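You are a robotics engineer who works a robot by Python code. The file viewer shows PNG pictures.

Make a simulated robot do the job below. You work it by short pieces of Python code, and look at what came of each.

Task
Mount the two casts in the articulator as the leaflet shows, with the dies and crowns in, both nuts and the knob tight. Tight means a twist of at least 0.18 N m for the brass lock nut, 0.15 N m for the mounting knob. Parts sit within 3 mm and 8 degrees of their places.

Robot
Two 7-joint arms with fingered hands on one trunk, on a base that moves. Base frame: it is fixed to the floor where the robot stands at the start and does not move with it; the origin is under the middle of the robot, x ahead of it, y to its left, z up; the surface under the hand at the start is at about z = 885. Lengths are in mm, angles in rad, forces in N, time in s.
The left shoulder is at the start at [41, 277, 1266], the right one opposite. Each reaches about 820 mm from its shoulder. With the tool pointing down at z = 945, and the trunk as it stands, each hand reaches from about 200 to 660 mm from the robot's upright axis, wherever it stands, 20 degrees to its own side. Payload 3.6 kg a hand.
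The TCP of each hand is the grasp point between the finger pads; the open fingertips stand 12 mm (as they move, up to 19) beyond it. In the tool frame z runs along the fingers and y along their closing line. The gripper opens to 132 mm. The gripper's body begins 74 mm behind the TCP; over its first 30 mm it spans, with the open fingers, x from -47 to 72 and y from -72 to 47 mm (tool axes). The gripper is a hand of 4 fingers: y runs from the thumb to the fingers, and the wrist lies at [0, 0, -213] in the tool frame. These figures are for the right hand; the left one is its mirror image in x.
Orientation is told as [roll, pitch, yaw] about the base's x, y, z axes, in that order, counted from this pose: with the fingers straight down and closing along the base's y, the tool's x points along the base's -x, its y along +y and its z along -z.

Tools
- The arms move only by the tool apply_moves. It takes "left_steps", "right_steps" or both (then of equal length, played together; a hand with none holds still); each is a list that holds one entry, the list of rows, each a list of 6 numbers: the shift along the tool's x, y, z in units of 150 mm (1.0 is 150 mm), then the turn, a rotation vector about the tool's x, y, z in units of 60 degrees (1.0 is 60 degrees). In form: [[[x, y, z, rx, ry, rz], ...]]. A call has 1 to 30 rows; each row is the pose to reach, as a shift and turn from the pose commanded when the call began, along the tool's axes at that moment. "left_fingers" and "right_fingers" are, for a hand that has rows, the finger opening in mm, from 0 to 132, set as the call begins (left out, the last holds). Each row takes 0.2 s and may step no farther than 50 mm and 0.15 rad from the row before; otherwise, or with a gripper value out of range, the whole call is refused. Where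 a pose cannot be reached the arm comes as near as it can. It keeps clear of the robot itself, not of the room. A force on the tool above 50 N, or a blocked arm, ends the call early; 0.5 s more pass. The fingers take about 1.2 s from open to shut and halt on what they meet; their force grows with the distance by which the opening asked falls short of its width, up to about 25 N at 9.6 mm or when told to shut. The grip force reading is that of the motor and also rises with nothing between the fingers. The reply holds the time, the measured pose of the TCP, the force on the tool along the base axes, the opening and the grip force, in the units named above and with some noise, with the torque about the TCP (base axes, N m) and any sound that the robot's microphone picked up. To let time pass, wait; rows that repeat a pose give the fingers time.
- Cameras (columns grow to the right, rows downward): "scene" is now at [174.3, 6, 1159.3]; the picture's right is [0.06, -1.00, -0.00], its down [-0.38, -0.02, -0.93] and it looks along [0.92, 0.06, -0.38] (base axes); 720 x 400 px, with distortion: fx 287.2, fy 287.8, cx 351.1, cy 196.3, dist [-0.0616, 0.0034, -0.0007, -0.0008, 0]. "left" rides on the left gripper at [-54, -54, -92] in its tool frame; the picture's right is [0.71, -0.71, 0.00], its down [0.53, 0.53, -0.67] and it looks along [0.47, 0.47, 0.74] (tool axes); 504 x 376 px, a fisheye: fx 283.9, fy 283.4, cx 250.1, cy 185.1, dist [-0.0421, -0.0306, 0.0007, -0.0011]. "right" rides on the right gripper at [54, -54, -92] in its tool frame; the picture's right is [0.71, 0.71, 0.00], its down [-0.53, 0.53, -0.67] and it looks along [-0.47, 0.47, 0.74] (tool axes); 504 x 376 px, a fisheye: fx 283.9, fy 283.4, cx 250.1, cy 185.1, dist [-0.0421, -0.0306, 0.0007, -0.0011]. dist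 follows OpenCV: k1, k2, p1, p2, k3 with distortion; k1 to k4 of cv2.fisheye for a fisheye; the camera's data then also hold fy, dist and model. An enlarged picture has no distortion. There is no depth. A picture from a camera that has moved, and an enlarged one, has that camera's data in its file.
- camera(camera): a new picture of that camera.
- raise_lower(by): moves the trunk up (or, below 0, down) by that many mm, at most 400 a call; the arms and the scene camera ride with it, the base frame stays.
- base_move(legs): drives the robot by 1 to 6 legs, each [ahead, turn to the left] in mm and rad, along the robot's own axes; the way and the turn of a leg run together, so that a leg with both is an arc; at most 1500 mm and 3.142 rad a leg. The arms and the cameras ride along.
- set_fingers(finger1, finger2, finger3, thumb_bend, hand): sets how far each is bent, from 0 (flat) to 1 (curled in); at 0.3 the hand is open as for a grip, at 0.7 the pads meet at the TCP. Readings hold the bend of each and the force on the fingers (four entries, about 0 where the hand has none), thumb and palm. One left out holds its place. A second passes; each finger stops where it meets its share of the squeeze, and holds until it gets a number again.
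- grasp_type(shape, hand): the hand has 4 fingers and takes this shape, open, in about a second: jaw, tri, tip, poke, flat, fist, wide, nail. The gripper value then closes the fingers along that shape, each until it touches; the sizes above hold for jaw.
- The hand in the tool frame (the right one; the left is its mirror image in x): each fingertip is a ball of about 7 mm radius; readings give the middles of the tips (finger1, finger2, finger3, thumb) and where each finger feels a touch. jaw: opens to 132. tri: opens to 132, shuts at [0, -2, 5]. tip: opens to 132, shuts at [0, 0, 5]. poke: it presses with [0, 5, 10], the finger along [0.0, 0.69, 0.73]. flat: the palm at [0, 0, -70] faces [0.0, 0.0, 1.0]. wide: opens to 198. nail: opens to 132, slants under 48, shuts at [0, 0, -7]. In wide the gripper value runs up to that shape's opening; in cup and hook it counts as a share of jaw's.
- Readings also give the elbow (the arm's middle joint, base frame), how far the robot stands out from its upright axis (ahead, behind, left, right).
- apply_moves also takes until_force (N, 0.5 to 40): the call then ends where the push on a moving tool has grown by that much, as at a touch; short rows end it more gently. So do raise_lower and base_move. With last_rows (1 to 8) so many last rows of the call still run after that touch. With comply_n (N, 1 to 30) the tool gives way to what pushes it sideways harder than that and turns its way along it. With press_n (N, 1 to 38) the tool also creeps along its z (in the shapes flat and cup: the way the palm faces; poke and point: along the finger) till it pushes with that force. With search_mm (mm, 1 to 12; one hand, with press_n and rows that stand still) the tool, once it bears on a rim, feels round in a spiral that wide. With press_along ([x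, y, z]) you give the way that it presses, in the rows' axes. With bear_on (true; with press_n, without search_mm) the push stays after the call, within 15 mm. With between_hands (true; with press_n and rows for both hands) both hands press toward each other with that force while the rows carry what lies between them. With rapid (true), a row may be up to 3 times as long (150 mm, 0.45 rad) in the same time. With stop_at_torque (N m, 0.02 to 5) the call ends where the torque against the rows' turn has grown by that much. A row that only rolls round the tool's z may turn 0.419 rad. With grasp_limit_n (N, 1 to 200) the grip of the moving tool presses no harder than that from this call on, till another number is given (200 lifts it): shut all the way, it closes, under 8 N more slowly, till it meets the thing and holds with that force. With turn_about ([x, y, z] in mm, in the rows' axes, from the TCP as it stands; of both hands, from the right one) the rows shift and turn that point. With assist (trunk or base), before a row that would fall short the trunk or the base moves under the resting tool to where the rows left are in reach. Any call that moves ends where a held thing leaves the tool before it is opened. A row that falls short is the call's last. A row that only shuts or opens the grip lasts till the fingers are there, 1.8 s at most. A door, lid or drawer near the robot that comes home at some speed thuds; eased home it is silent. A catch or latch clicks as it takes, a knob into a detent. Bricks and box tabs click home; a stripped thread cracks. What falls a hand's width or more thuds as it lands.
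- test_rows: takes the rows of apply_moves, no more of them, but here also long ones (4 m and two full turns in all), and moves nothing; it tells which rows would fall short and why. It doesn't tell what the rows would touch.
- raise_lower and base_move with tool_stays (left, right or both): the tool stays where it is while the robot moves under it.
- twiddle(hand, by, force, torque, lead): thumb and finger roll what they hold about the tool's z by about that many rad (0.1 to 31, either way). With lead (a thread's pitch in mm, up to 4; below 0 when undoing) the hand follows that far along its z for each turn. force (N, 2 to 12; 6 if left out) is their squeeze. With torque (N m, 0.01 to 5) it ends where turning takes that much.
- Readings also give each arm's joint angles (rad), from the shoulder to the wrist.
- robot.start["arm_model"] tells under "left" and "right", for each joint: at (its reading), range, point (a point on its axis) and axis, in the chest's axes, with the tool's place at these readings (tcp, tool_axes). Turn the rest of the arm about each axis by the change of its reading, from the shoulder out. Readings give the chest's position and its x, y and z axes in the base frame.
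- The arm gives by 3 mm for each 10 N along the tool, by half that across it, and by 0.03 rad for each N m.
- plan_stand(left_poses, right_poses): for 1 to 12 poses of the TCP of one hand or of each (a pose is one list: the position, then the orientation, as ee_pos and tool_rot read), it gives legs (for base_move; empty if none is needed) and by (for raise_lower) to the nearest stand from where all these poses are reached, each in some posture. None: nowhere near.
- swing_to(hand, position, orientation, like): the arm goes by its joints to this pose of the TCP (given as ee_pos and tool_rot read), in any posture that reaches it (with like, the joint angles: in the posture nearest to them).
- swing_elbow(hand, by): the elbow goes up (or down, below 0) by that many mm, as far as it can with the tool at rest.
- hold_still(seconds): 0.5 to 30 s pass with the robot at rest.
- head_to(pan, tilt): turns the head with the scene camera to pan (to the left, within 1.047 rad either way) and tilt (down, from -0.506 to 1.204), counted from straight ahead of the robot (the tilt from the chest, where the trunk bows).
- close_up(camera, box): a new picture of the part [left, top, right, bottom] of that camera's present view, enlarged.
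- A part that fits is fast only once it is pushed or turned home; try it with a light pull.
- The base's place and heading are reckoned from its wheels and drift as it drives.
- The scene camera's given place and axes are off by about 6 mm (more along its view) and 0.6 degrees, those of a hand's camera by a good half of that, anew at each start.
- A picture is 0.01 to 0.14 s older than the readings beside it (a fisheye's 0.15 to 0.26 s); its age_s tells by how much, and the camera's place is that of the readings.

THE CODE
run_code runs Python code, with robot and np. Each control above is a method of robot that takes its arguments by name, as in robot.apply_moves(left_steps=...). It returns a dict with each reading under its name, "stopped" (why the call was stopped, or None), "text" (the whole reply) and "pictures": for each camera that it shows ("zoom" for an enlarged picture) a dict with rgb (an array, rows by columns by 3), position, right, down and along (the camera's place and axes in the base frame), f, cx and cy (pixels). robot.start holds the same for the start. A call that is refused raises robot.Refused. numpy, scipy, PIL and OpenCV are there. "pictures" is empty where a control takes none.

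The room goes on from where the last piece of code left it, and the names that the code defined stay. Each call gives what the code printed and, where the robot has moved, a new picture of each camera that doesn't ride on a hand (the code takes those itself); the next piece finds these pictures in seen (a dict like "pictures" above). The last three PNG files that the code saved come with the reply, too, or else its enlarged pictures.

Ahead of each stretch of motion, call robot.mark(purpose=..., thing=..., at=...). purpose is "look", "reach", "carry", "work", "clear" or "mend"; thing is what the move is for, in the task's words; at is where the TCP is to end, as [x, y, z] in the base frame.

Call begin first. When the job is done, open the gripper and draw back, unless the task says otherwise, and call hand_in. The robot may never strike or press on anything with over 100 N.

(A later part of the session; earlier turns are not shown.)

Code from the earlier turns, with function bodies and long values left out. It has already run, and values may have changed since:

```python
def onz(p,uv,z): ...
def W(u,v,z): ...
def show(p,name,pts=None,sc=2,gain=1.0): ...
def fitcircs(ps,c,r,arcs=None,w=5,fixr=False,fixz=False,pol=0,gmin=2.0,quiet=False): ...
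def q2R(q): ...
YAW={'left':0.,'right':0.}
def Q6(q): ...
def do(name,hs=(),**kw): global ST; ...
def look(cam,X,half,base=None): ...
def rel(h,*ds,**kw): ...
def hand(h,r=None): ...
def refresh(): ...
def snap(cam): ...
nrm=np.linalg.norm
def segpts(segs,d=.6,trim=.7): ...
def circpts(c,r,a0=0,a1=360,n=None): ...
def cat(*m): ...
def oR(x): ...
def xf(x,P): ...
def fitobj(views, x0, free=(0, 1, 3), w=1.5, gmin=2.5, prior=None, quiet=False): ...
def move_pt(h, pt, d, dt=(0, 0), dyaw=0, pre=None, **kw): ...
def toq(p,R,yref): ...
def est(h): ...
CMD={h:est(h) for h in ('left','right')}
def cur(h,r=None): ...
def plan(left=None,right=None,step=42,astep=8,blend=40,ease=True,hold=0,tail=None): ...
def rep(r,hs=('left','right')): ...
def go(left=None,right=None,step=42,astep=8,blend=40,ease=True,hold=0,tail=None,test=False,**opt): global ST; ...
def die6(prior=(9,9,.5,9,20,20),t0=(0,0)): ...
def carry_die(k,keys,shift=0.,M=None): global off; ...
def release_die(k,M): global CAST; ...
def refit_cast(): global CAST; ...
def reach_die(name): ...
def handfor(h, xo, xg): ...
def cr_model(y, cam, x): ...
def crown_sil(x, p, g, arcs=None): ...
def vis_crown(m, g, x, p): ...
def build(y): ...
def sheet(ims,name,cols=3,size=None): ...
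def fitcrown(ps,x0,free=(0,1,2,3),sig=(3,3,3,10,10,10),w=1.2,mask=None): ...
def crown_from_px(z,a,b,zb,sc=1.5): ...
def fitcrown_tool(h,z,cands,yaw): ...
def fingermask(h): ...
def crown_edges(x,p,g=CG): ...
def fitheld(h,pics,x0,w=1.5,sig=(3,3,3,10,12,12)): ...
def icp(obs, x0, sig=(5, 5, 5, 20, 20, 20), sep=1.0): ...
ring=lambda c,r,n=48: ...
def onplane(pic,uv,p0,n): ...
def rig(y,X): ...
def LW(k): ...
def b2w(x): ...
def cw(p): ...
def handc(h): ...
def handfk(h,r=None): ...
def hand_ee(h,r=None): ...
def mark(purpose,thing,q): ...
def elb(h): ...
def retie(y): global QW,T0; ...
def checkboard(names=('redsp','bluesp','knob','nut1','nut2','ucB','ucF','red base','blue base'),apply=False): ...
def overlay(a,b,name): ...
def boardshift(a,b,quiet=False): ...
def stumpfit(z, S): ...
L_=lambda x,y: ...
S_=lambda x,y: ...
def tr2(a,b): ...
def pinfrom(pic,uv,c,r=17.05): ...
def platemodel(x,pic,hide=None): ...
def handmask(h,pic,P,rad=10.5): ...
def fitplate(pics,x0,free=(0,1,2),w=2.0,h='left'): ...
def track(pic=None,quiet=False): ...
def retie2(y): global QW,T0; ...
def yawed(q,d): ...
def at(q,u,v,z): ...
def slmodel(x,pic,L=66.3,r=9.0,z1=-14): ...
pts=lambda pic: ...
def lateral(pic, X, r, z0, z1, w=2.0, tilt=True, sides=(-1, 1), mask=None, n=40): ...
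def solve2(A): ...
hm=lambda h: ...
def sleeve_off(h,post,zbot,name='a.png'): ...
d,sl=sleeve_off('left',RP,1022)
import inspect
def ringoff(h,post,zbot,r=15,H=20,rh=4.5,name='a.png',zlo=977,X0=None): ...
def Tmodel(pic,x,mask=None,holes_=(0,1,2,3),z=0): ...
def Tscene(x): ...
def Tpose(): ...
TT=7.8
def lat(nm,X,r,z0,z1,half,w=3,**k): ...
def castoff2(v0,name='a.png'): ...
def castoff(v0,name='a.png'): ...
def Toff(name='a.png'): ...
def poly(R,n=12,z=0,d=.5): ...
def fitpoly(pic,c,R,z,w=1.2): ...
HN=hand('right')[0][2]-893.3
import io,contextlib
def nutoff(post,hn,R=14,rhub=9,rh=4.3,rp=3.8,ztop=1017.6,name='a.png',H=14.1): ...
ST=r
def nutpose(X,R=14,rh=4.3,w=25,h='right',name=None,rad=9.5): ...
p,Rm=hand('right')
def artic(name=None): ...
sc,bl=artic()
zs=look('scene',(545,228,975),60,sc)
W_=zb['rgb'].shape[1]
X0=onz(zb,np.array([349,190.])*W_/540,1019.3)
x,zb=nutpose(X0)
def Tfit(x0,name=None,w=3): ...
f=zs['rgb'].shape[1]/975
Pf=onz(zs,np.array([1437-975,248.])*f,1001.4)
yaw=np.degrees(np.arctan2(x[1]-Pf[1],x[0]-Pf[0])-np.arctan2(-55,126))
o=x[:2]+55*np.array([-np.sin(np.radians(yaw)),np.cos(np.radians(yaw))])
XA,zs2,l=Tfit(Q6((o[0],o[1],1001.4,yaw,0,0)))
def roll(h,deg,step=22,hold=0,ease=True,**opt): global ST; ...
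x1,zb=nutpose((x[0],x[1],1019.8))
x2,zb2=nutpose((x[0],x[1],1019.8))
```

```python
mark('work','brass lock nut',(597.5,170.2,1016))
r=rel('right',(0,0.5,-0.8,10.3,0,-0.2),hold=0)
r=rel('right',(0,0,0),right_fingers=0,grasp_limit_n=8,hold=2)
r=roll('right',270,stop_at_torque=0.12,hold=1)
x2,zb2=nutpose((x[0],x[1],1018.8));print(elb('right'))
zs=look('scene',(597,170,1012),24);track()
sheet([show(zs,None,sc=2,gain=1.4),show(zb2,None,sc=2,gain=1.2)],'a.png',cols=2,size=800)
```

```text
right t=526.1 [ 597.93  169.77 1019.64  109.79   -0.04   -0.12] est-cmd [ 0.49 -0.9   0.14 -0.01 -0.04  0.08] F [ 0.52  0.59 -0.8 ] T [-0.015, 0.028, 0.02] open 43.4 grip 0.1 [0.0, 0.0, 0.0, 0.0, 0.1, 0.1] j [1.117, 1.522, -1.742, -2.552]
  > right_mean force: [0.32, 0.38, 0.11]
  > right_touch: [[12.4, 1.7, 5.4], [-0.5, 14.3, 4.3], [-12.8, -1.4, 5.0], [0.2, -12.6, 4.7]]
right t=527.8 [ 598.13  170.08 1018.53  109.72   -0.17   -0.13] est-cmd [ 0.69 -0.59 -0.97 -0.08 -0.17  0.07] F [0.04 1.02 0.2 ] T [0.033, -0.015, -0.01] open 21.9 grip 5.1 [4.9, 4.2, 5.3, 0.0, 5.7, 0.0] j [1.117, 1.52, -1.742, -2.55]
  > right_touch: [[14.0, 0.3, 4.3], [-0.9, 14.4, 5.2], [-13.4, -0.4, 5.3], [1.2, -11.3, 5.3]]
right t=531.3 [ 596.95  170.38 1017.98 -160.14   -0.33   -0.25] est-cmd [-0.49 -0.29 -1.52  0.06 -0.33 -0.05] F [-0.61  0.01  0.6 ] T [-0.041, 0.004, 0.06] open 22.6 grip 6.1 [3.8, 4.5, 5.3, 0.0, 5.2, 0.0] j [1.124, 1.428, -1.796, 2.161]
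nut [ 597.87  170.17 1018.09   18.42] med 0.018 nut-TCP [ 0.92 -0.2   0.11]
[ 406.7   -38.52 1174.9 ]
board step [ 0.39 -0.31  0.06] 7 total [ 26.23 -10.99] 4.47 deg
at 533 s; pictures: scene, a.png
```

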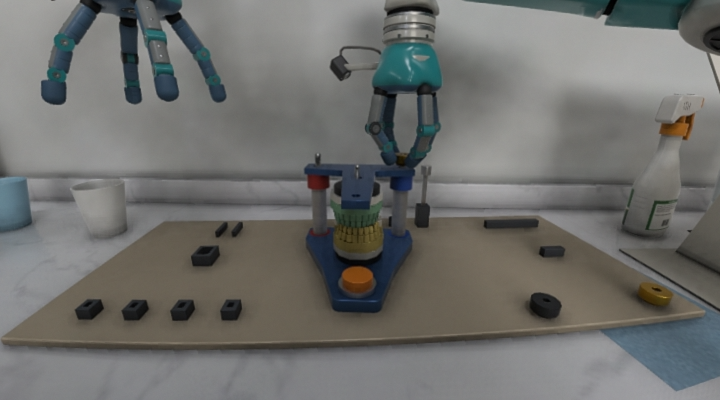

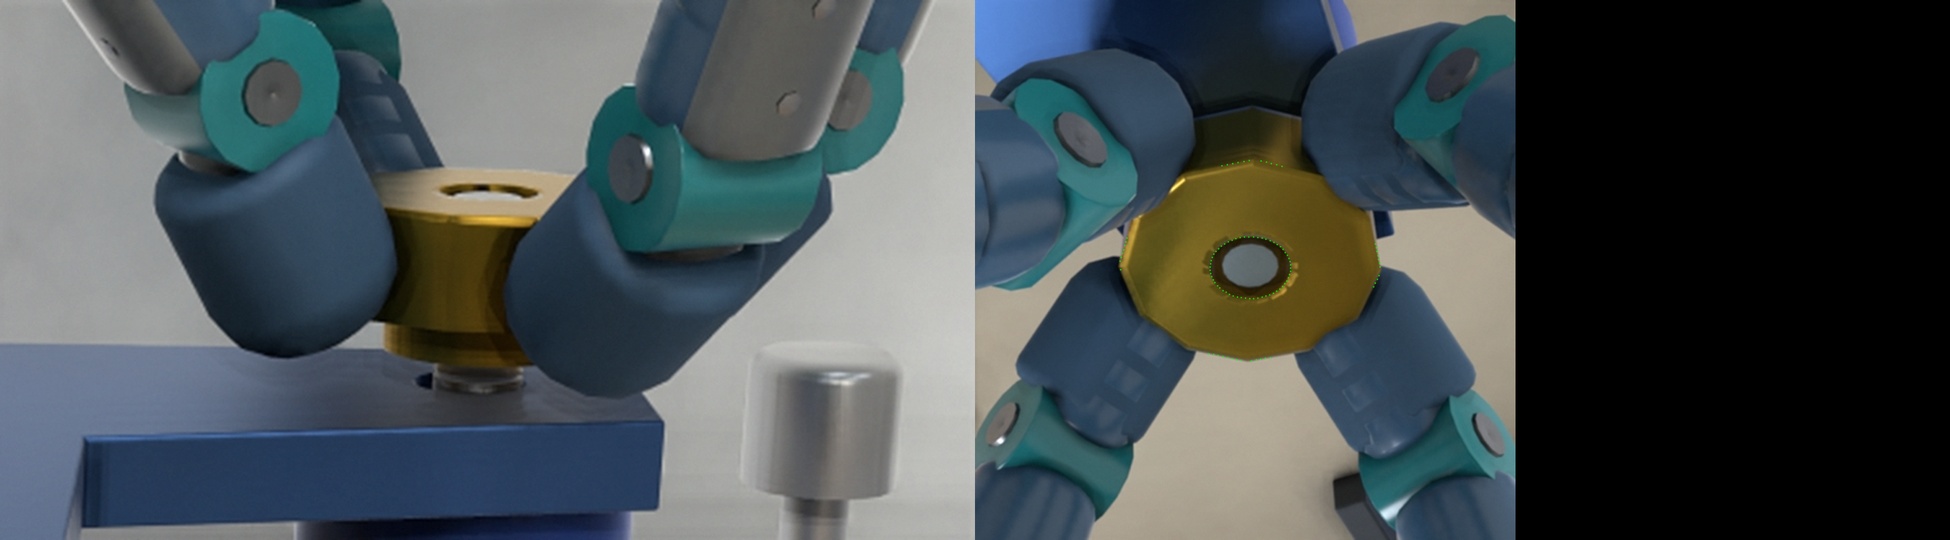

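```python
def roll(h,deg,step=22,hold=0,wait=0,shift=(0,0,0),ease=True,**opt):
    global ST
    n=int(np.ceil(abs(deg)/step))
    if ease: v=np.r_[.45,np.ones(max(n-1,0)),.55];a_=np.cumsum(v)/v.sum()*deg
    else: a_=np.arange(1,n+1)/n*deg
    s=[float(t) for t in q2R(cur(h)).T@np.array(shift,float)/150]
    a_=np.r_[np.zeros(wait),a_];rows=[s+[0,0,float(t/60)] for t in a_];rows+=[rows[-1]]*hold
    y0=CMD[h][3];r=robot.apply_moves(**{h+'_steps':[rows]},**opt);ST=r
    YAW[h]=y0-deg
    if r.get('stopped'):
        import re;m=re.search(r'row (\d+)',r['stopped']);k=min(int(m.group(1))-1,len(a_)-1) if m else len(a_)-1;YAW[h]=y0-a_[k]
    CMD[h]=CMD[h].copy();CMD[h][3]=YAW[h];CMD[h][:3]+=shift;rep(r,(h,))
    if r.get('stopped'): CMD[h][3]=est(h)[3];YAW[h]=CMD[h][3]
    return r
def stroke(h,deg=270,dz=-.9,dxy=(0,0),op=37,grip=8,tq=.12,back=None,step=22):
    roll(h,-(back or deg),wait=2,shift=(dxy[0],dxy[1],dz),**{h+'_fingers':op})
    return roll(h,deg,wait=4,step=step,stop_at_torque=tq,grasp_limit_n=grip,hold=1,**{h+'_fingers':0})
def gap(X,name=None):
    zs=look('scene',(X[0],X[1],1008),20);return zs
r=stroke('right',dz=-0.3,dxy=(0.3,0))
z1=gap(x)
if not r.get('stopped'):
    r=stroke('right')
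z2=gap(x);x2,zb2=nutpose((x[0],x[1],1016.5));track()
sheet([show(z1,None,sc=2,gain=1.4),show(z2,None,sc=2,gain=1.4),show(zb2,None,sc=2,gain=1.2)],'a.png',cols=2,size=800)
```

```text
right t=537.2 [ 596.52  170.7  1018.83  109.76   -0.41   -0.15] est-cmd [-0.78 -0.21 -0.37  0.01 -0.41  0.05] F [-0.41  0.04 -0.3 ] T [-0.013, 0.018, 0.0] open 37.0 grip 0.0 [0.0, 0.0, 0.1, 0.0, 0.0, 0.0] j [1.119, 1.525, -1.744, -2.548]
  > right_touch: [[12.9, 0.7, 4.7], [-0.1, 12.9, 5.3], [-12.4, -0.1, 4.7], [0.3, -13.4, 5.1]]
right t=541.7 [ 596.59  168.83 1017.94 -160.48    0.     -0.11] est-cmd [-0.71 -2.08 -1.26 -0.22  0.    0.09] F [-2.1  -2.15 -0.3 ] T [-0.006, 0.04, 0.03] open 22.8 grip 8.1 [6.0, 7.1, 7.1, 0.0, 6.9, 0.1] j [1.121, 1.435, -1.791, 2.159]
right t=547.4 [ 597.84  171.2  1018.53  109.73   -0.05    0.09] est-cmd [ 0.54  0.29  0.23 -0.01 -0.05  0.29] F [ 0.31 -1.37  0.  ] T [-0.023, 0.017, -0.01] open 37.0 grip 0.0 [0.1, 0.0, 0.0, 0.0, 0.0, 0.1] j [1.114, 1.517, -1.735, -2.553]
  > right_touch: [[14.0, 0.0, 5.1], [-0.8, 13.1, 5.8], [-11.7, 0.0, 4.8], [1.4, -13.1, 5.4]]
right t=552.1 [ 597.11  168.94 1017.62 -160.65   -0.58   -0.23] est-cmd [-0.19 -1.97 -0.68 -0.4  -0.58 -0.03] F [-1.05 -2.39  0.7 ] T [-0.013, 0.018, 0.02] open 21.6 grip 8.5 [6.4, 9.4, 6.7, 0.0, 8.7, 0.0] j [1.119, 1.449, -1.787, 2.166]
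nut [ 597.99  169.34 1016.76   16.23] med 0.042 nut-TCP [ 0.89  0.41 -0.86]
board step [-0.14 -0.53  0.03] 7 total [ 26.13 -11.52] 4.50 deg
at 554 s; pictures: scene, a.png
```

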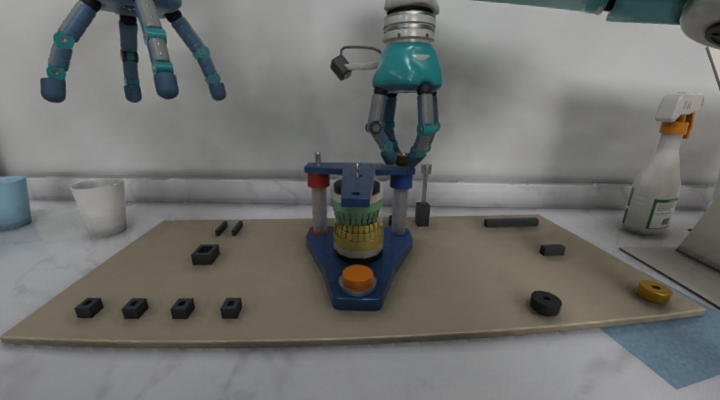

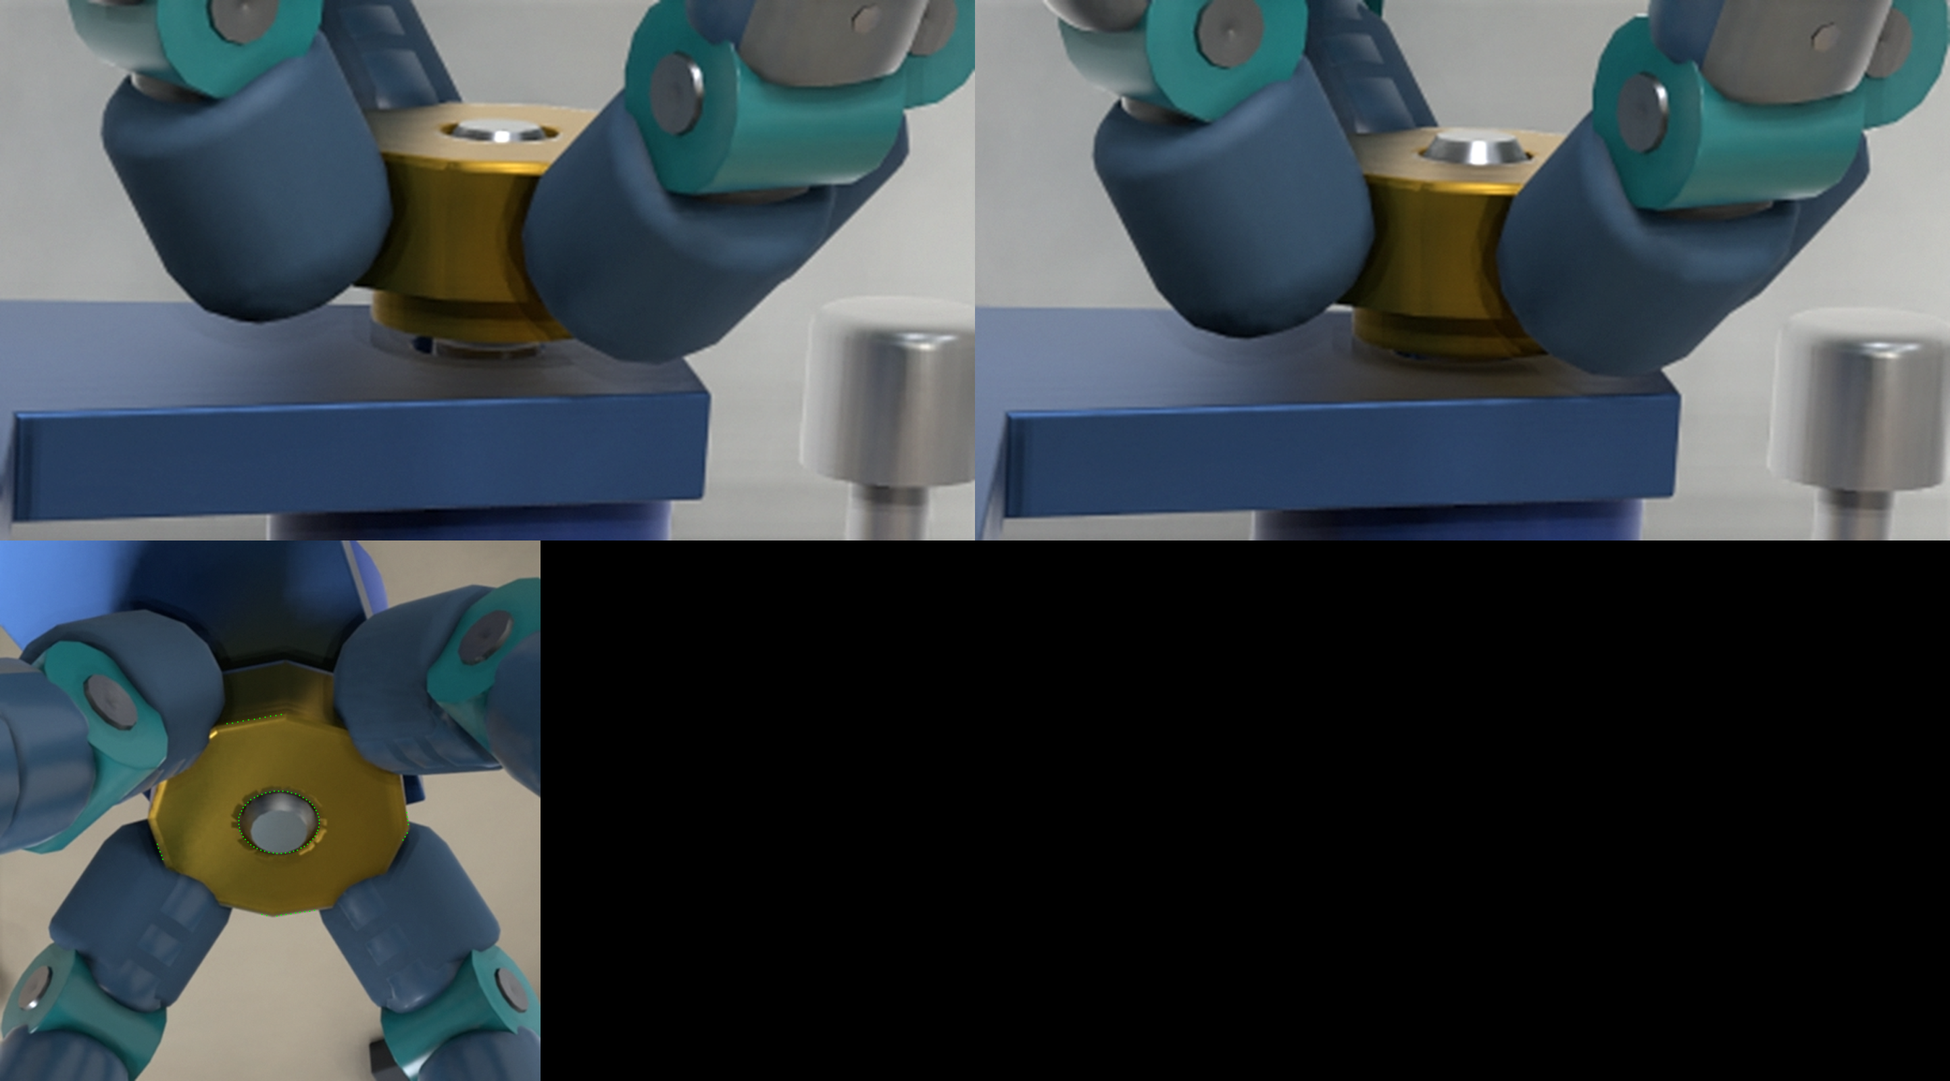

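```python
r=stroke('right',dz=-1.3,dxy=(-0.2,-1.2),grip=11,step=12,tq=0.12)
z2=gap(x);x2,zb2=nutpose((x[0],x[1],1016))
sheet([show(z2,None,sc=2,gain=1.4),show(zb2,None,sc=2,gain=1.2)],'a.png',cols=2,size=800)
```

```text
right t=557.4 [ 597.42  170.14 1016.    109.78   -0.16    0.08] est-cmd [ 0.21 -0.06 -1.    0.06 -0.16  0.28] F [ 0.03 -0.2  -0.4 ] T [0.013, -0.018, -0.01] open 37.3 grip 0.1 [0.1, 0.0, 0.1, 0.0, 0.0, 0.0] j [1.117, 1.536, -1.73, -2.553]
  > right_touch: [[13.3, -0.5, 4.6], [-0.4, 13.4, 4.6], [-11.5, -0.6, 4.8], [0.2, -12.8, 4.9]]
right t=564.9 [ 597.34  169.41 1016.54 -160.25   -0.21    0.07] est-cmd [ 0.13 -0.8  -0.46  0.04 -0.21  0.27] F [ 1.46 -0.28 -4.5 ] T [-0.007, -0.021, 0.02] open 21.7 grip 10.9 [9.7, 10.0, 9.5, 0.1, 10.2, 0.0] j [1.122, 1.428, -1.798, 2.155]
nut [ 597.92  169.97 1016.27   15.54] med 0.062 nut-TCP [ 0.58  0.57 -0.27]
at 567 s; pictures: scene, a.png
```

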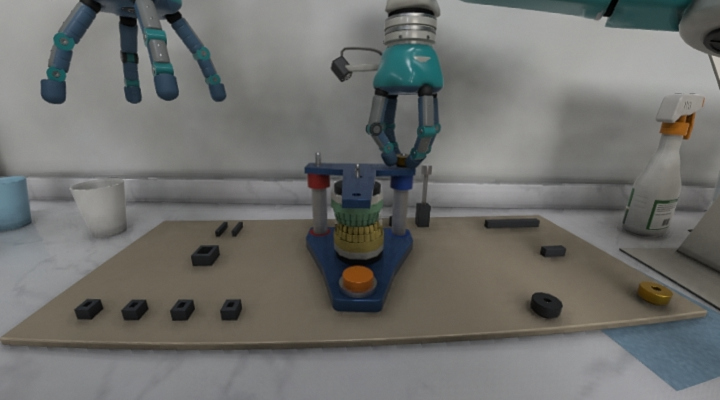

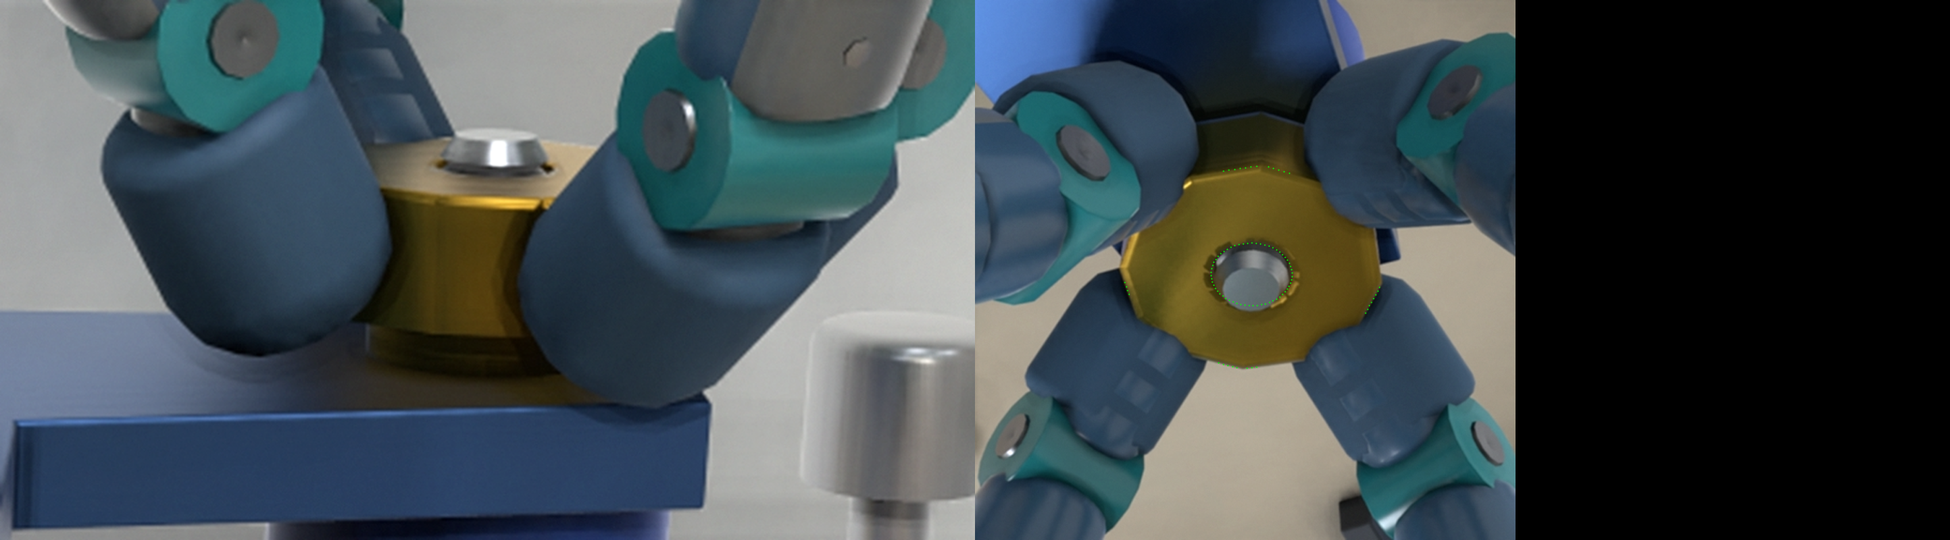

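```python
r=stroke('right',deg=140,back=146,dz=-0.3,dxy=(0.2,-0.2),grip=12,step=6,tq=0.2)
z2=gap(x);x2,zb2=nutpose((x[0],x[1],1016))
sheet([show(z2,None,sc=2,gain=1.4),show(zb2,None,sc=2,gain=1.2)],'a.png',cols=2,size=800)
```

```text
right t=570.6 [ 596.74  168.6  1015.71  -14.22    0.03    0.07] est-cmd [-0.67 -1.4  -0.99  0.07  0.03  0.27] F [-0.36 -0.26  0.3 ] T [-0.003, 0.02, 0.03] open 36.4 grip 0.1 [0.0, 0.0, 0.0, 0.1, 0.0, 0.0] j [1.127, 1.503, -1.745, -0.387]
STOPPED: stopped in row 22 (right hand): the torque grew by the amount asked; the commanded pose is now the measured one
  > right_touch: [[12.0, 0.2, 5.3], [0.6, 14.1, 5.3], [-12.8, -0.1, 4.7], [-0.4, -12.4, 4.2]]
right t=577.9 [ 597.76  169.91 1015.57 -108.78   -0.14   -0.2 ] est-cmd [ 0.35 -0.09 -1.13  7.3  -0.14 -0.  ] F [-0.35  0.96  0.7 ] T [0.017, 0.023, 0.13] open 19.9 grip 11.9 [10.8, 11.1, 11.1, 0.0, 12.0, 0.0] j [1.122, 1.443, -1.777, 1.258]
nut [ 598.14  169.45 1015.72   18.33] med 0.042 nut-TCP [ 0.39 -0.46  0.14]
at 578 s; pictures: scene, a.png
```

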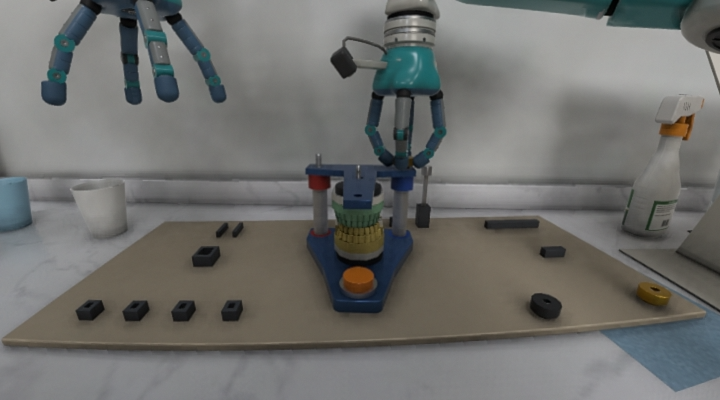

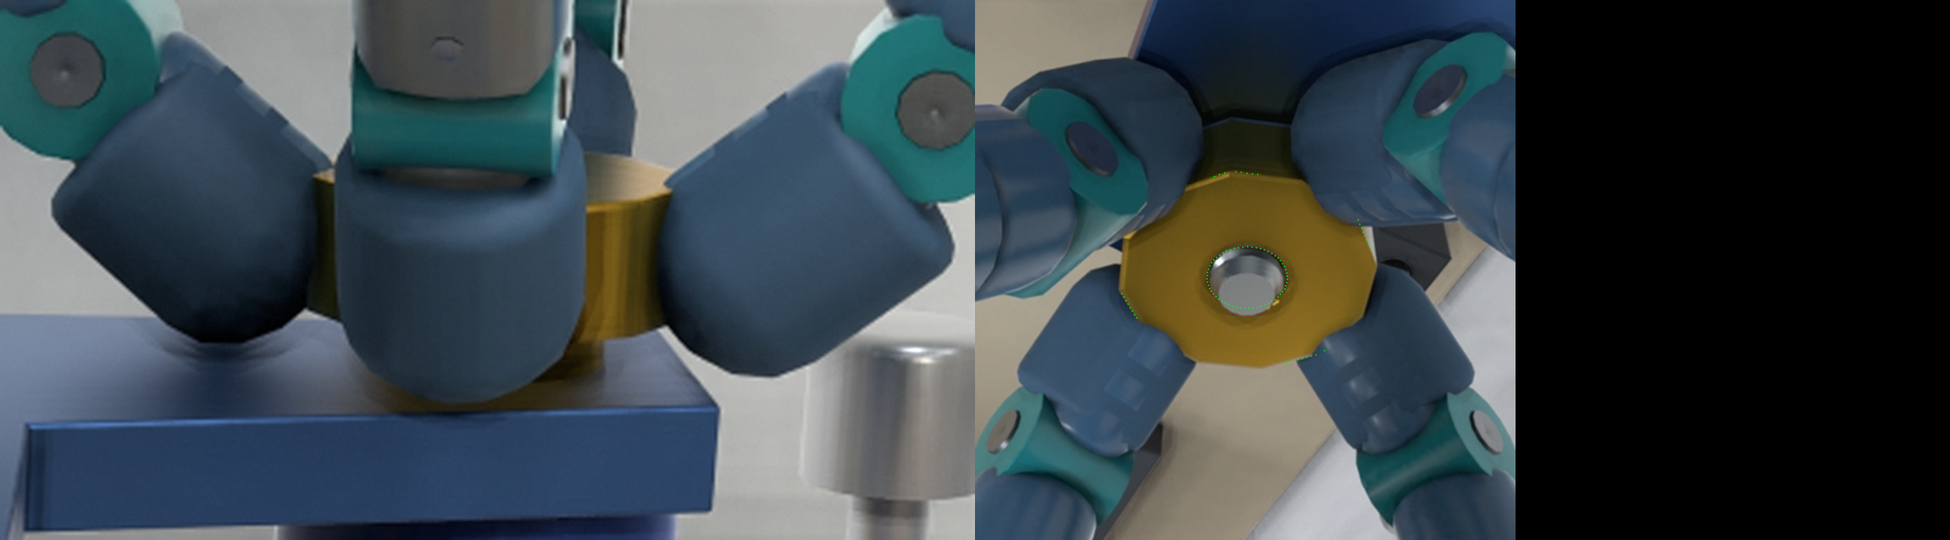

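```python
def Tz(r,h='right'): return float(r[h+'_torque'][2])
def snug(h,target,X,R=14,rh=4.3,d=4,nmax=6):
    for i in range(nmax):
        r=roll(h,d,step=d/2,ease=False,hold=2,stop_at_torque=0.3)
        t=Tz(r,h)
        if t>=target or r.get('stopped'): break
    x_,zb_=nutpose(X,R=R,rh=rh);return r,x_,zb_
r,x2,zb2=snug('right',0.26,(x[0],x[1],1015.8))
z2=look('scene',(560,228,975),70);track()
sheet([show(z2,None,sc=2,gain=1.4),show(zb2,None,sc=2,gain=1.2)],'a.png',cols=2,size=800)
```

```text
> right_mean force: [0.48, 2.07, 0.24]
  > right_touch: [[13.1, -1.0, 4.5], [-0.3, 13.5, 5.3], [-12.7, -0.3, 4.8], [0.4, -11.3, 5.0]]
right t=579.1 [ 597.72  169.99 1015.44 -112.75   -0.07   -0.12] est-cmd [ 0.31 -0.01 -1.26  0.04 -0.07  0.08] F [ 0.63  1.82 -0.1 ] T [-0.031, 0.005, 0.25] open 19.9 grip 11.8 [11.7, 11.3, 10.4, 0.0, 11.9, 0.0] j [1.121, 1.442, -1.78, 1.326]
  > right_mean force: [0.52, 0.77, 0.39]
  > right_touch: [[12.5, -0.1, 5.5], [0.5, 14.2, 4.6], [-13.0, 0.3, 4.1], [0.4, -12.4, 5.9]]
right t=580.0 [ 596.95  169.52 1015.78 -116.62   -0.09   -0.41] est-cmd [-0.46 -0.49 -0.92  0.16 -0.09 -0.21] F [-0.29  0.56  1.1 ] T [0.015, 0.033, 0.22] open 19.9 grip 13.1 [11.5, 11.7, 11.3, 0.0, 11.9, 0.1] j [1.129, 1.435, -1.78, 1.398]
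  > right_mean force: [-1.48, 0.23, -0.05]
  > right_touch: [[12.7, 0.3, 5.0], [0.3, 12.8, 5.7], [-12.9, 0.4, 5.3], [0.0, -12.4, 4.8]]
right t=581.5 [ 597.73  170.02 1015.59 -120.31   -0.17   -0.23] est-cmd [ 0.32  0.02 -1.11  0.47 -0.17 -0.03] F [-1.69  0.45  0.2 ] T [-0.013, 0.018, 0.26] open 20.3 grip 12.3 [11.1, 11.2, 11.7, 0.0, 12.5, 0.0] j [1.121, 1.433, -1.784, 1.457]
nut [ 598.18  169.19 1015.2    10.65] med 0.042 nut-TCP [ 0.45 -0.84 -0.39]
board step [ 0.03 -0.22 -0.04] 7 total [ 26.18 -11.74] 4.46 deg
at 581 s; pictures: scene, a.png
```

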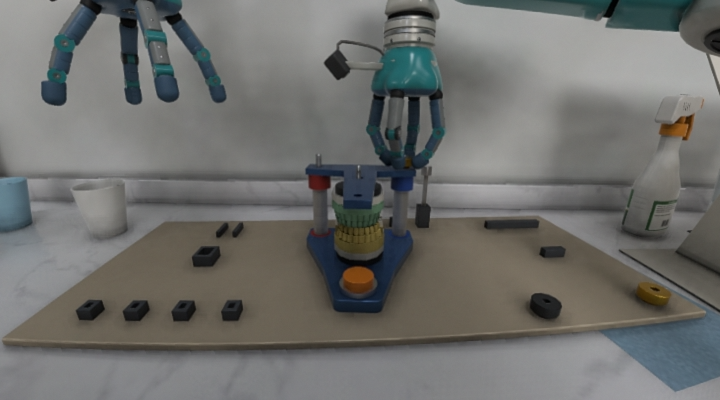

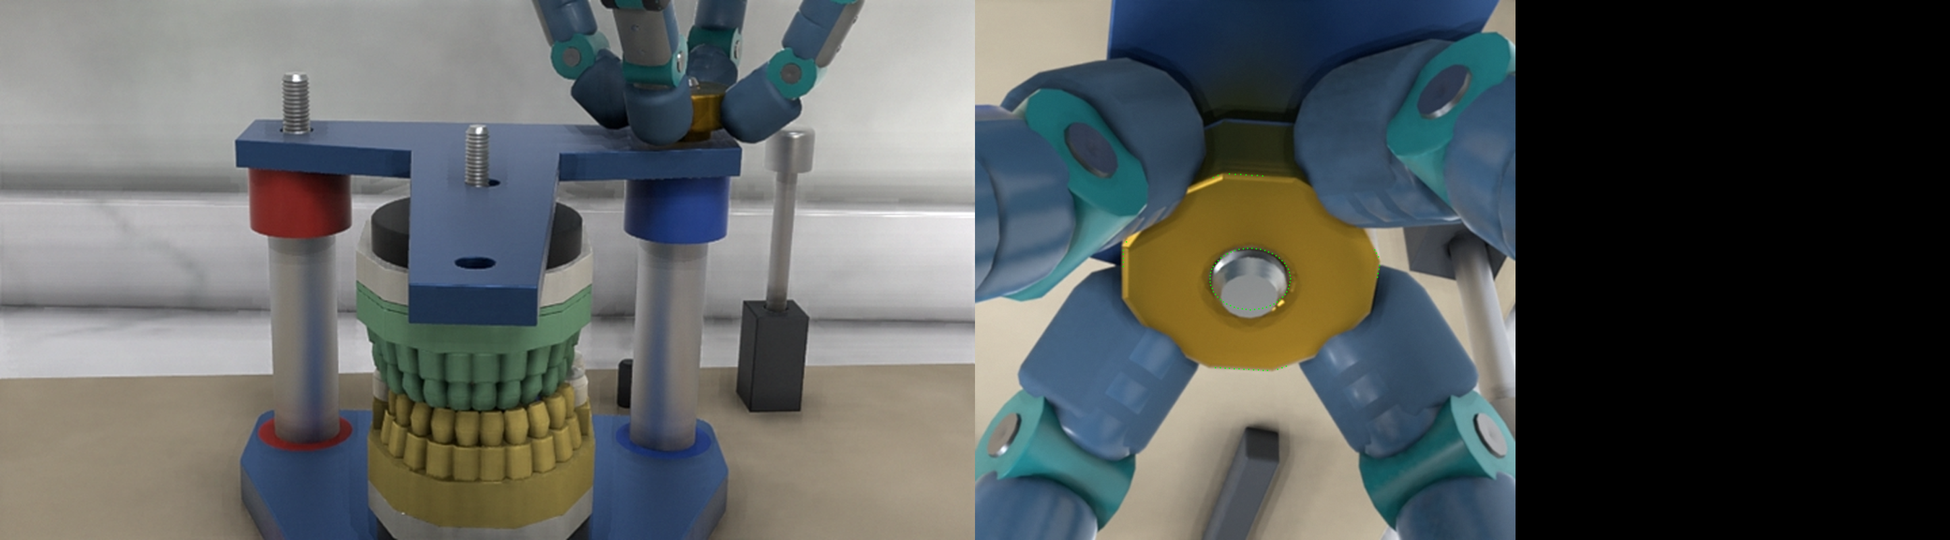

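```python
mark('clear','brass lock nut',(597,170,1050))
r=roll('right',-6,step=6,ease=False,wait=1,hold=1,right_fingers=40)
q=cur('right').copy()
r=go(right=[(585,160,1056,q[3]+12,0,0)],step=22,blend=10) if False else go(right=[at(q,q[0],q[1],1052)],step=22)
XA,zs2,l=Tfit(XA);print('red',xf(XA,[0,55,0]),'blue',xf(XA,[0,-55,0]),'mid',xf(XA,[-60,0,0]))
Pr=xf(XA,[0,55,0])[0]
for tl in ((0,0),(1.5,-2.5),(2.5,-4)):
    go(right=[(Pr[0],Pr[1],1045,-45,*tl),(Pr[0],Pr[1],1018,-45,*tl)],test=True)
sc=snap('scene');z=look('scene',(447,-71,904),30,sc);z3=look('scene',(444,60,904),30,sc)
sheet([show(z,None,sc=1,gain=1.6),show(z3,None,sc=1,gain=1.6),show(zs2,None,sc=1,gain=1.5),show(l,None,sc=1,gain=1.3)],'a.png',cols=2,size=720)
```

```text
right t=583.1 [ 597.62  169.11 1016.32 -115.07   -0.07   -0.21] est-cmd [ 0.21 -1.16 -0.38 -0.33 -0.07 -0.01] F [ 0.17  0.23 -0.5 ] T [-0.023, 0.017, 0.01] open 38.7 grip 0.0 [0.1, 0.0, 0.1, 0.0, 0.0, 0.0] j [1.124, 1.435, -1.785, 1.368]
right t=583.9 [ 598.54  168.85 1051.22 -115.2    -0.12   -0.21] est-cmd [ 1.13 -1.43 -0.78 -0.46 -0.12 -0.01] F [ 0.65 -0.3   0.8 ] T [0.016, -0.038, -0.01] open 38.7 grip 0.1 [0.0, 0.0, 0.0, 0.1, 0.0, 0.0] j [1.08, 1.459, -1.838, 1.353]
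  fit [ 603.75  224.84 1001.78   -5.96   -0.     -0.1 ] med 0.128 mm n 1281
red [[ 609.46  279.54 1001.79]] blue [[ 598.04  170.13 1001.78]] mid [[ 544.07  231.07 1001.68]]
rows 11 every row is in reach
rows 11 every row is in reach
rows 11 every row is in reach
at 584 s; pictures: scene, a.png
```

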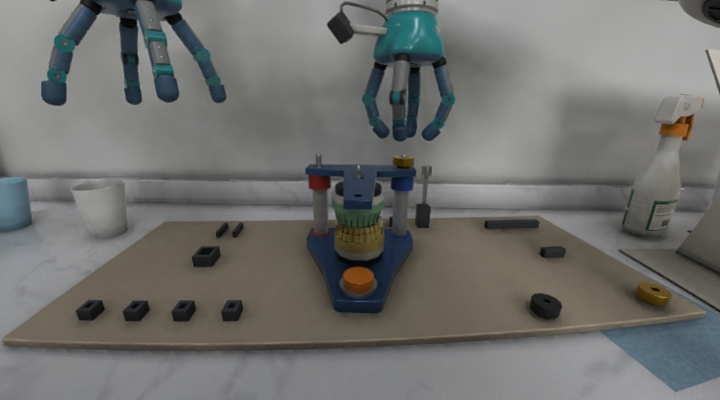

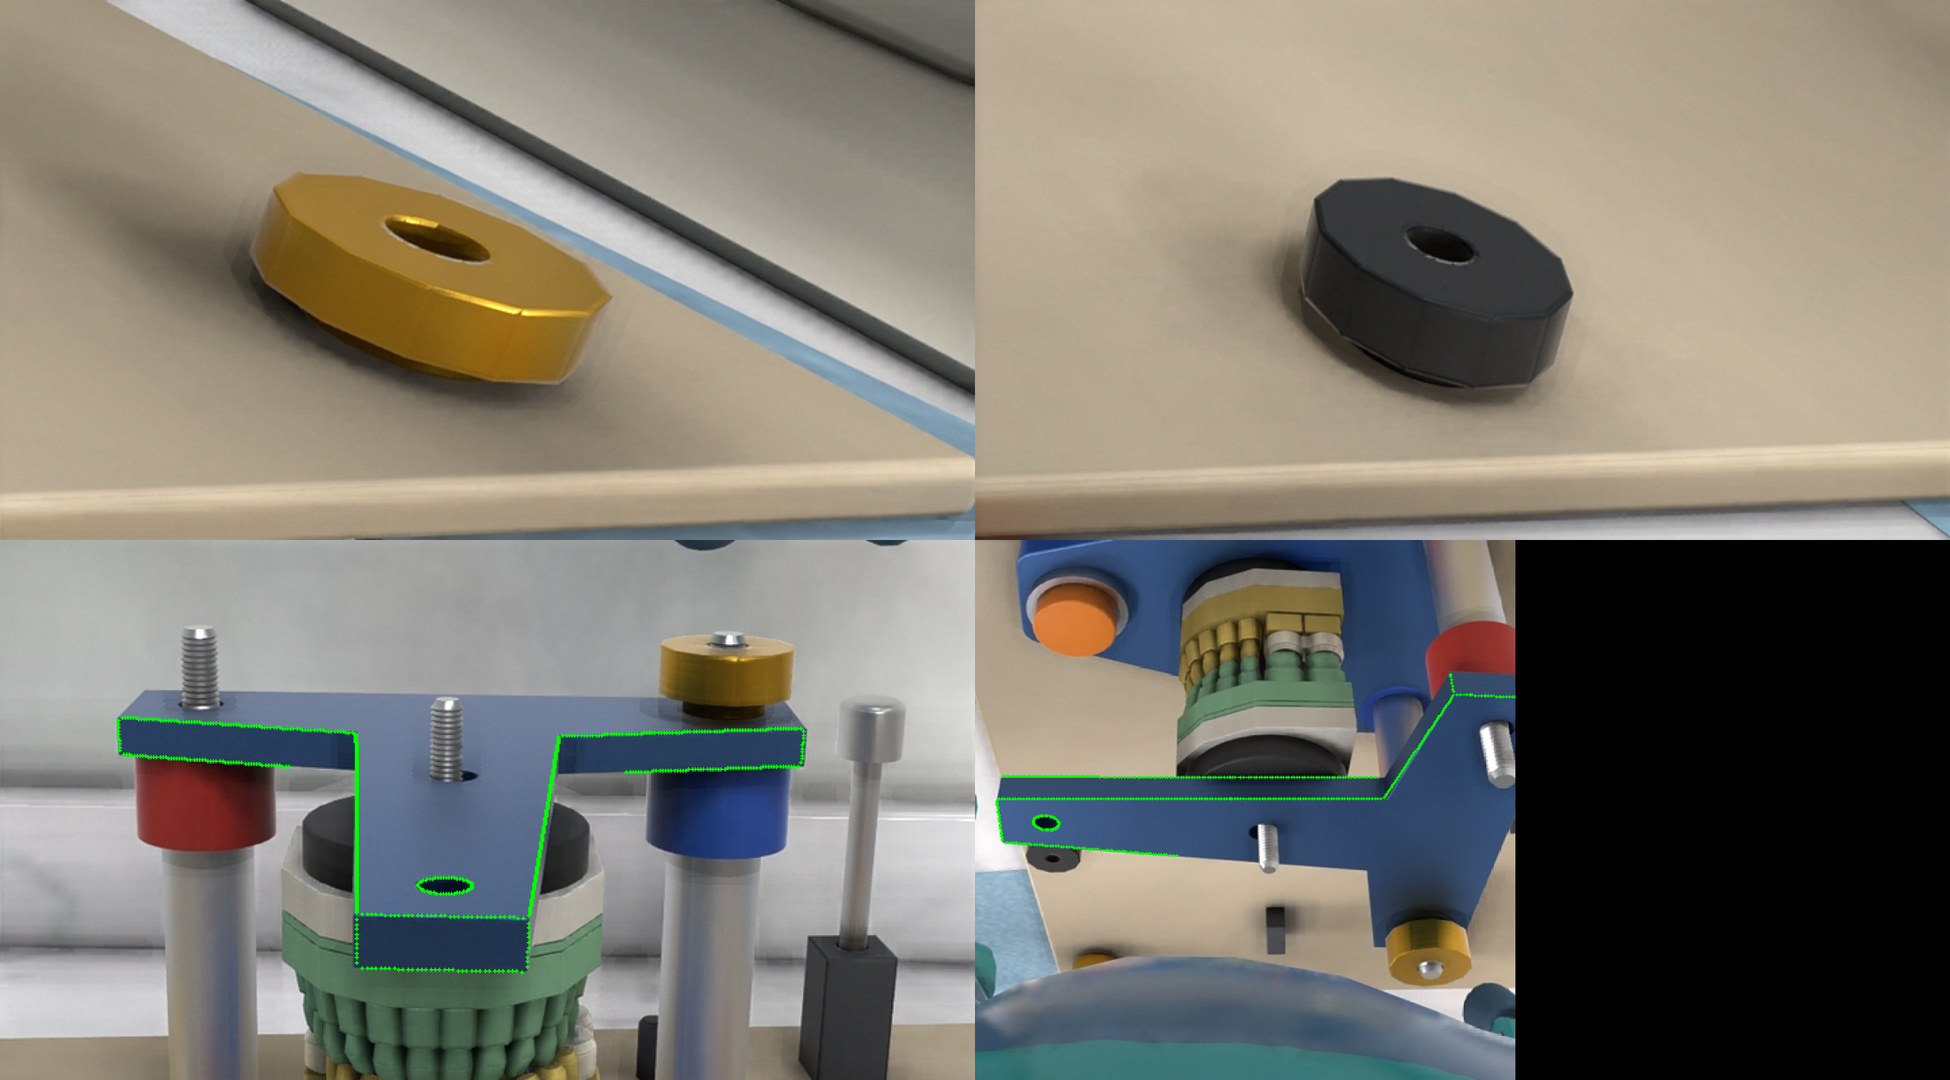

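```python
c2=fitcircs([z],onz(z,np.array([322.7,176.5]),907.5),4.3,w=4,fixz=True);ck=fitcircs([z3],onz(z3,np.array([343.4,179.4]),907.5),3.3,w=4,fixz=True)
y2=fitpoly(z,c2,14,907.5,w=.8);yk=fitpoly(z3,ck,13,907.5,w=.8)
print(elb('right'))
mark('reach','second brass lock nut',(c2[0],c2[1],908))
do('swing_elbow',('right',),hand='right',by=float(1305-elb('right')[2]));print(elb('right'))
N2=[(540,90,1052,-90,0,0),(462,-45,1010,-52,0,0),(c2[0],c2[1]+2,960,-45,0,0)]
go(right=N2,test=True)
r=go(right=N2,step=30,blend=30,right_fingers=39,hold=2);print(elb('right'))
x,zb=nutpose((c2[0],c2[1],907.5));b=cw(snap('right'))
sheet([show(b,None,sc=2,gain=1.3),show(zb,None,sc=2,gain=1.2)],'a.png',cols=2,size=900)
```

```text
circle [446.17 -66.79 907.5 ] r 4.32 med 0.11 n 117
  circle [441.99  62.35 907.5 ] r 3.32 med 0.15 n 120
[[446.17 -66.37  23.7   13.72]
 [445.89 -66.34   7.25  13.93]
 [446.04 -66.39  22.7   13.79]]
[[441.76  62.56   0.65  13.  ]
 [441.75  62.56   0.64  13.  ]
 [441.75  62.56   0.72  13.  ]]
[ 403.06  -33.4  1193.9 ]
right t=585.6 [ 599.08  170.09 1050.63 -115.17   -0.11   -0.21] est-cmd [ 1.66 -0.18 -1.37 -0.43 -0.11 -0.01] F [-0.3  -0.05 -0.5 ] T [-0.021, 0.007, 0.04] open 38.7 grip 0.0 [0.0, 0.1, 0.0, 0.1, 0.1, 0.0] j [1.086, 2.176, -1.391, 1.243]
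[ 382.41  -15.16 1297.6 ]
rows 11 every row is in reach
  > right_mean force: [0.06, 0.15, -0.18]
right t=588.6 [442.21 -61.88 955.74 -45.09  -0.08  -0.09] est-cmd [-3.96  2.91 -4.26 -0.09 -0.08 -0.09] F [0.29 0.75 0.2 ] T [-0.008, -0.011, -0.01] open 37.3 grip 0.0 [0.0, 0.0, 0.1, 0.0, 0.0, 0.0] j [2.08, 1.768, -1.157, 0.134]
[ 257.01 -256.41 1282.  ]
nut [444.26 -65.19 908.11  22.82] med 0.039 nut-TCP [  2.05  -3.31 -47.63]
at 589 s; pictures: scene, a.png
```

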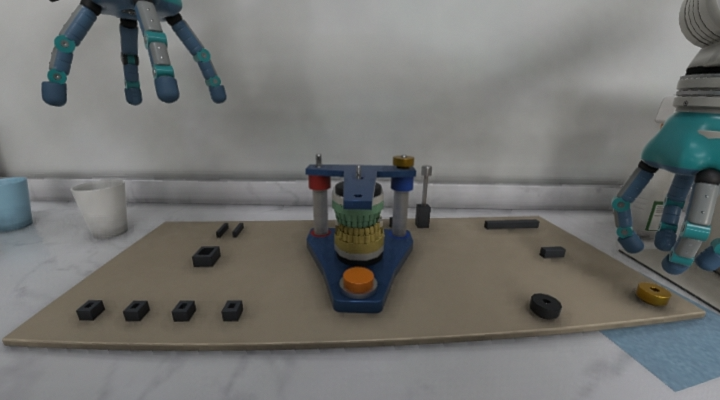

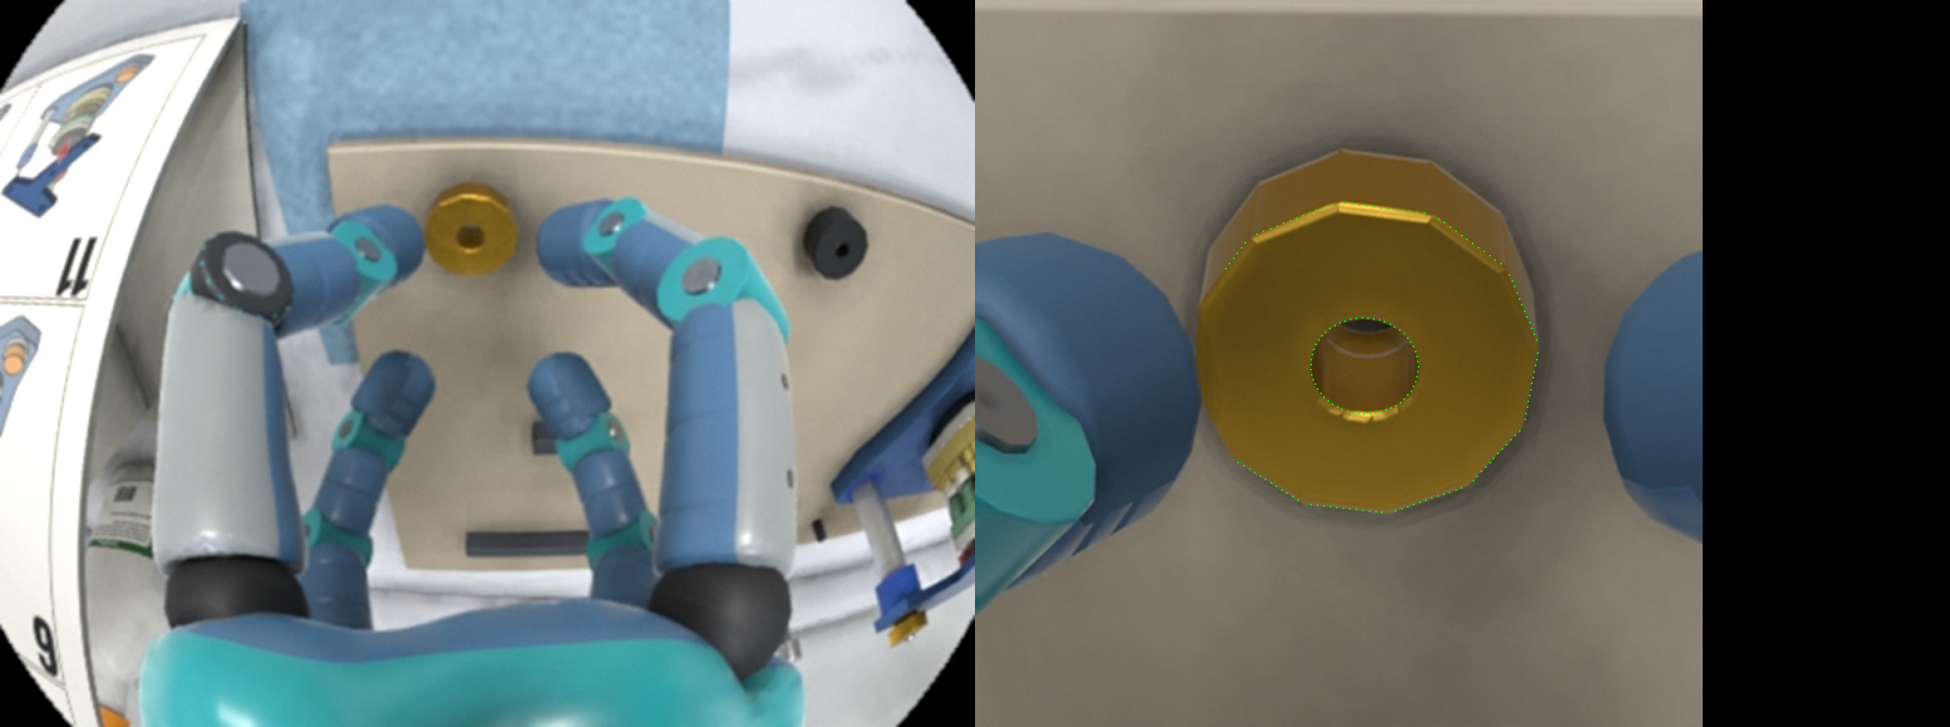

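```python
CMD['right'][:3]=est('right')[:3]
r=rel('right',(2.0,-3.3,-25,7.8,0,0),(2.0,-3.3,-47.2,7.8,0,0),step=12,blend=8,hold=1)
x,zb=nutpose((x[0],x[1],907.5))
d=x[:3]-hand('right')[0];assert nrm(d[:2])<3.5 and abs(d[2]+.8)<3.5,d
r=rel('right',(d[0]*.8,d[1]*.8,0),right_fingers=0,grasp_limit_n=8,hold=4)
HN=hand('right')[0][2]-893.3;print('TCP over nut bottom',HN)
q=cur('right').copy();Pr=xf(XA,[0,55,0])[0]
mark('carry','second brass lock nut',(Pr[0],Pr[1],1021))
W=[at(q,q[0],q[1]+4,965),(490,60,1050,15,0,0),(590,255,1056,80,0,0),(Pr[0]-.5,Pr[1],1041,95,0,0)]
go(right=W,test=True)
r=go(right=W,step=30,blend=25,hold=2);print(elb('right'))
off=nutoff((Pr[0],Pr[1]),HN)
```

```text
right t=590.0 [447.62 -67.81 911.44 -37.43  -0.11   0.15] est-cmd [ 3.41 -2.63  2.9  -0.23 -0.11  0.15] F [ 0.58  0.8  -0.6 ] T [-0.01, -0.002, 0.03] open 37.3 grip 0.0 [0.1, 0.0, 0.0, 0.1, 0.0, 0.0] j [2.042, 1.682, -1.08, 0.01]
nut [444.23 -65.83 908.4   22.68] med 0.044 nut-TCP [-3.39  1.98 -3.04]
Traceback (most recent call last):
  File "code288", line 4, in <module>
    d=x[:3]-hand('right')[0];assert nrm(d[:2])<3.5 and abs(d[2]+.8)<3.5,d
                                    ^^^^^^^^^^^^^^^^^^^^^^^^^^^^^^^^^^^
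AssertionError: [-3.39  1.98 -3.04]
at 590 s; pictures: scene, 2132_zoom.png
```

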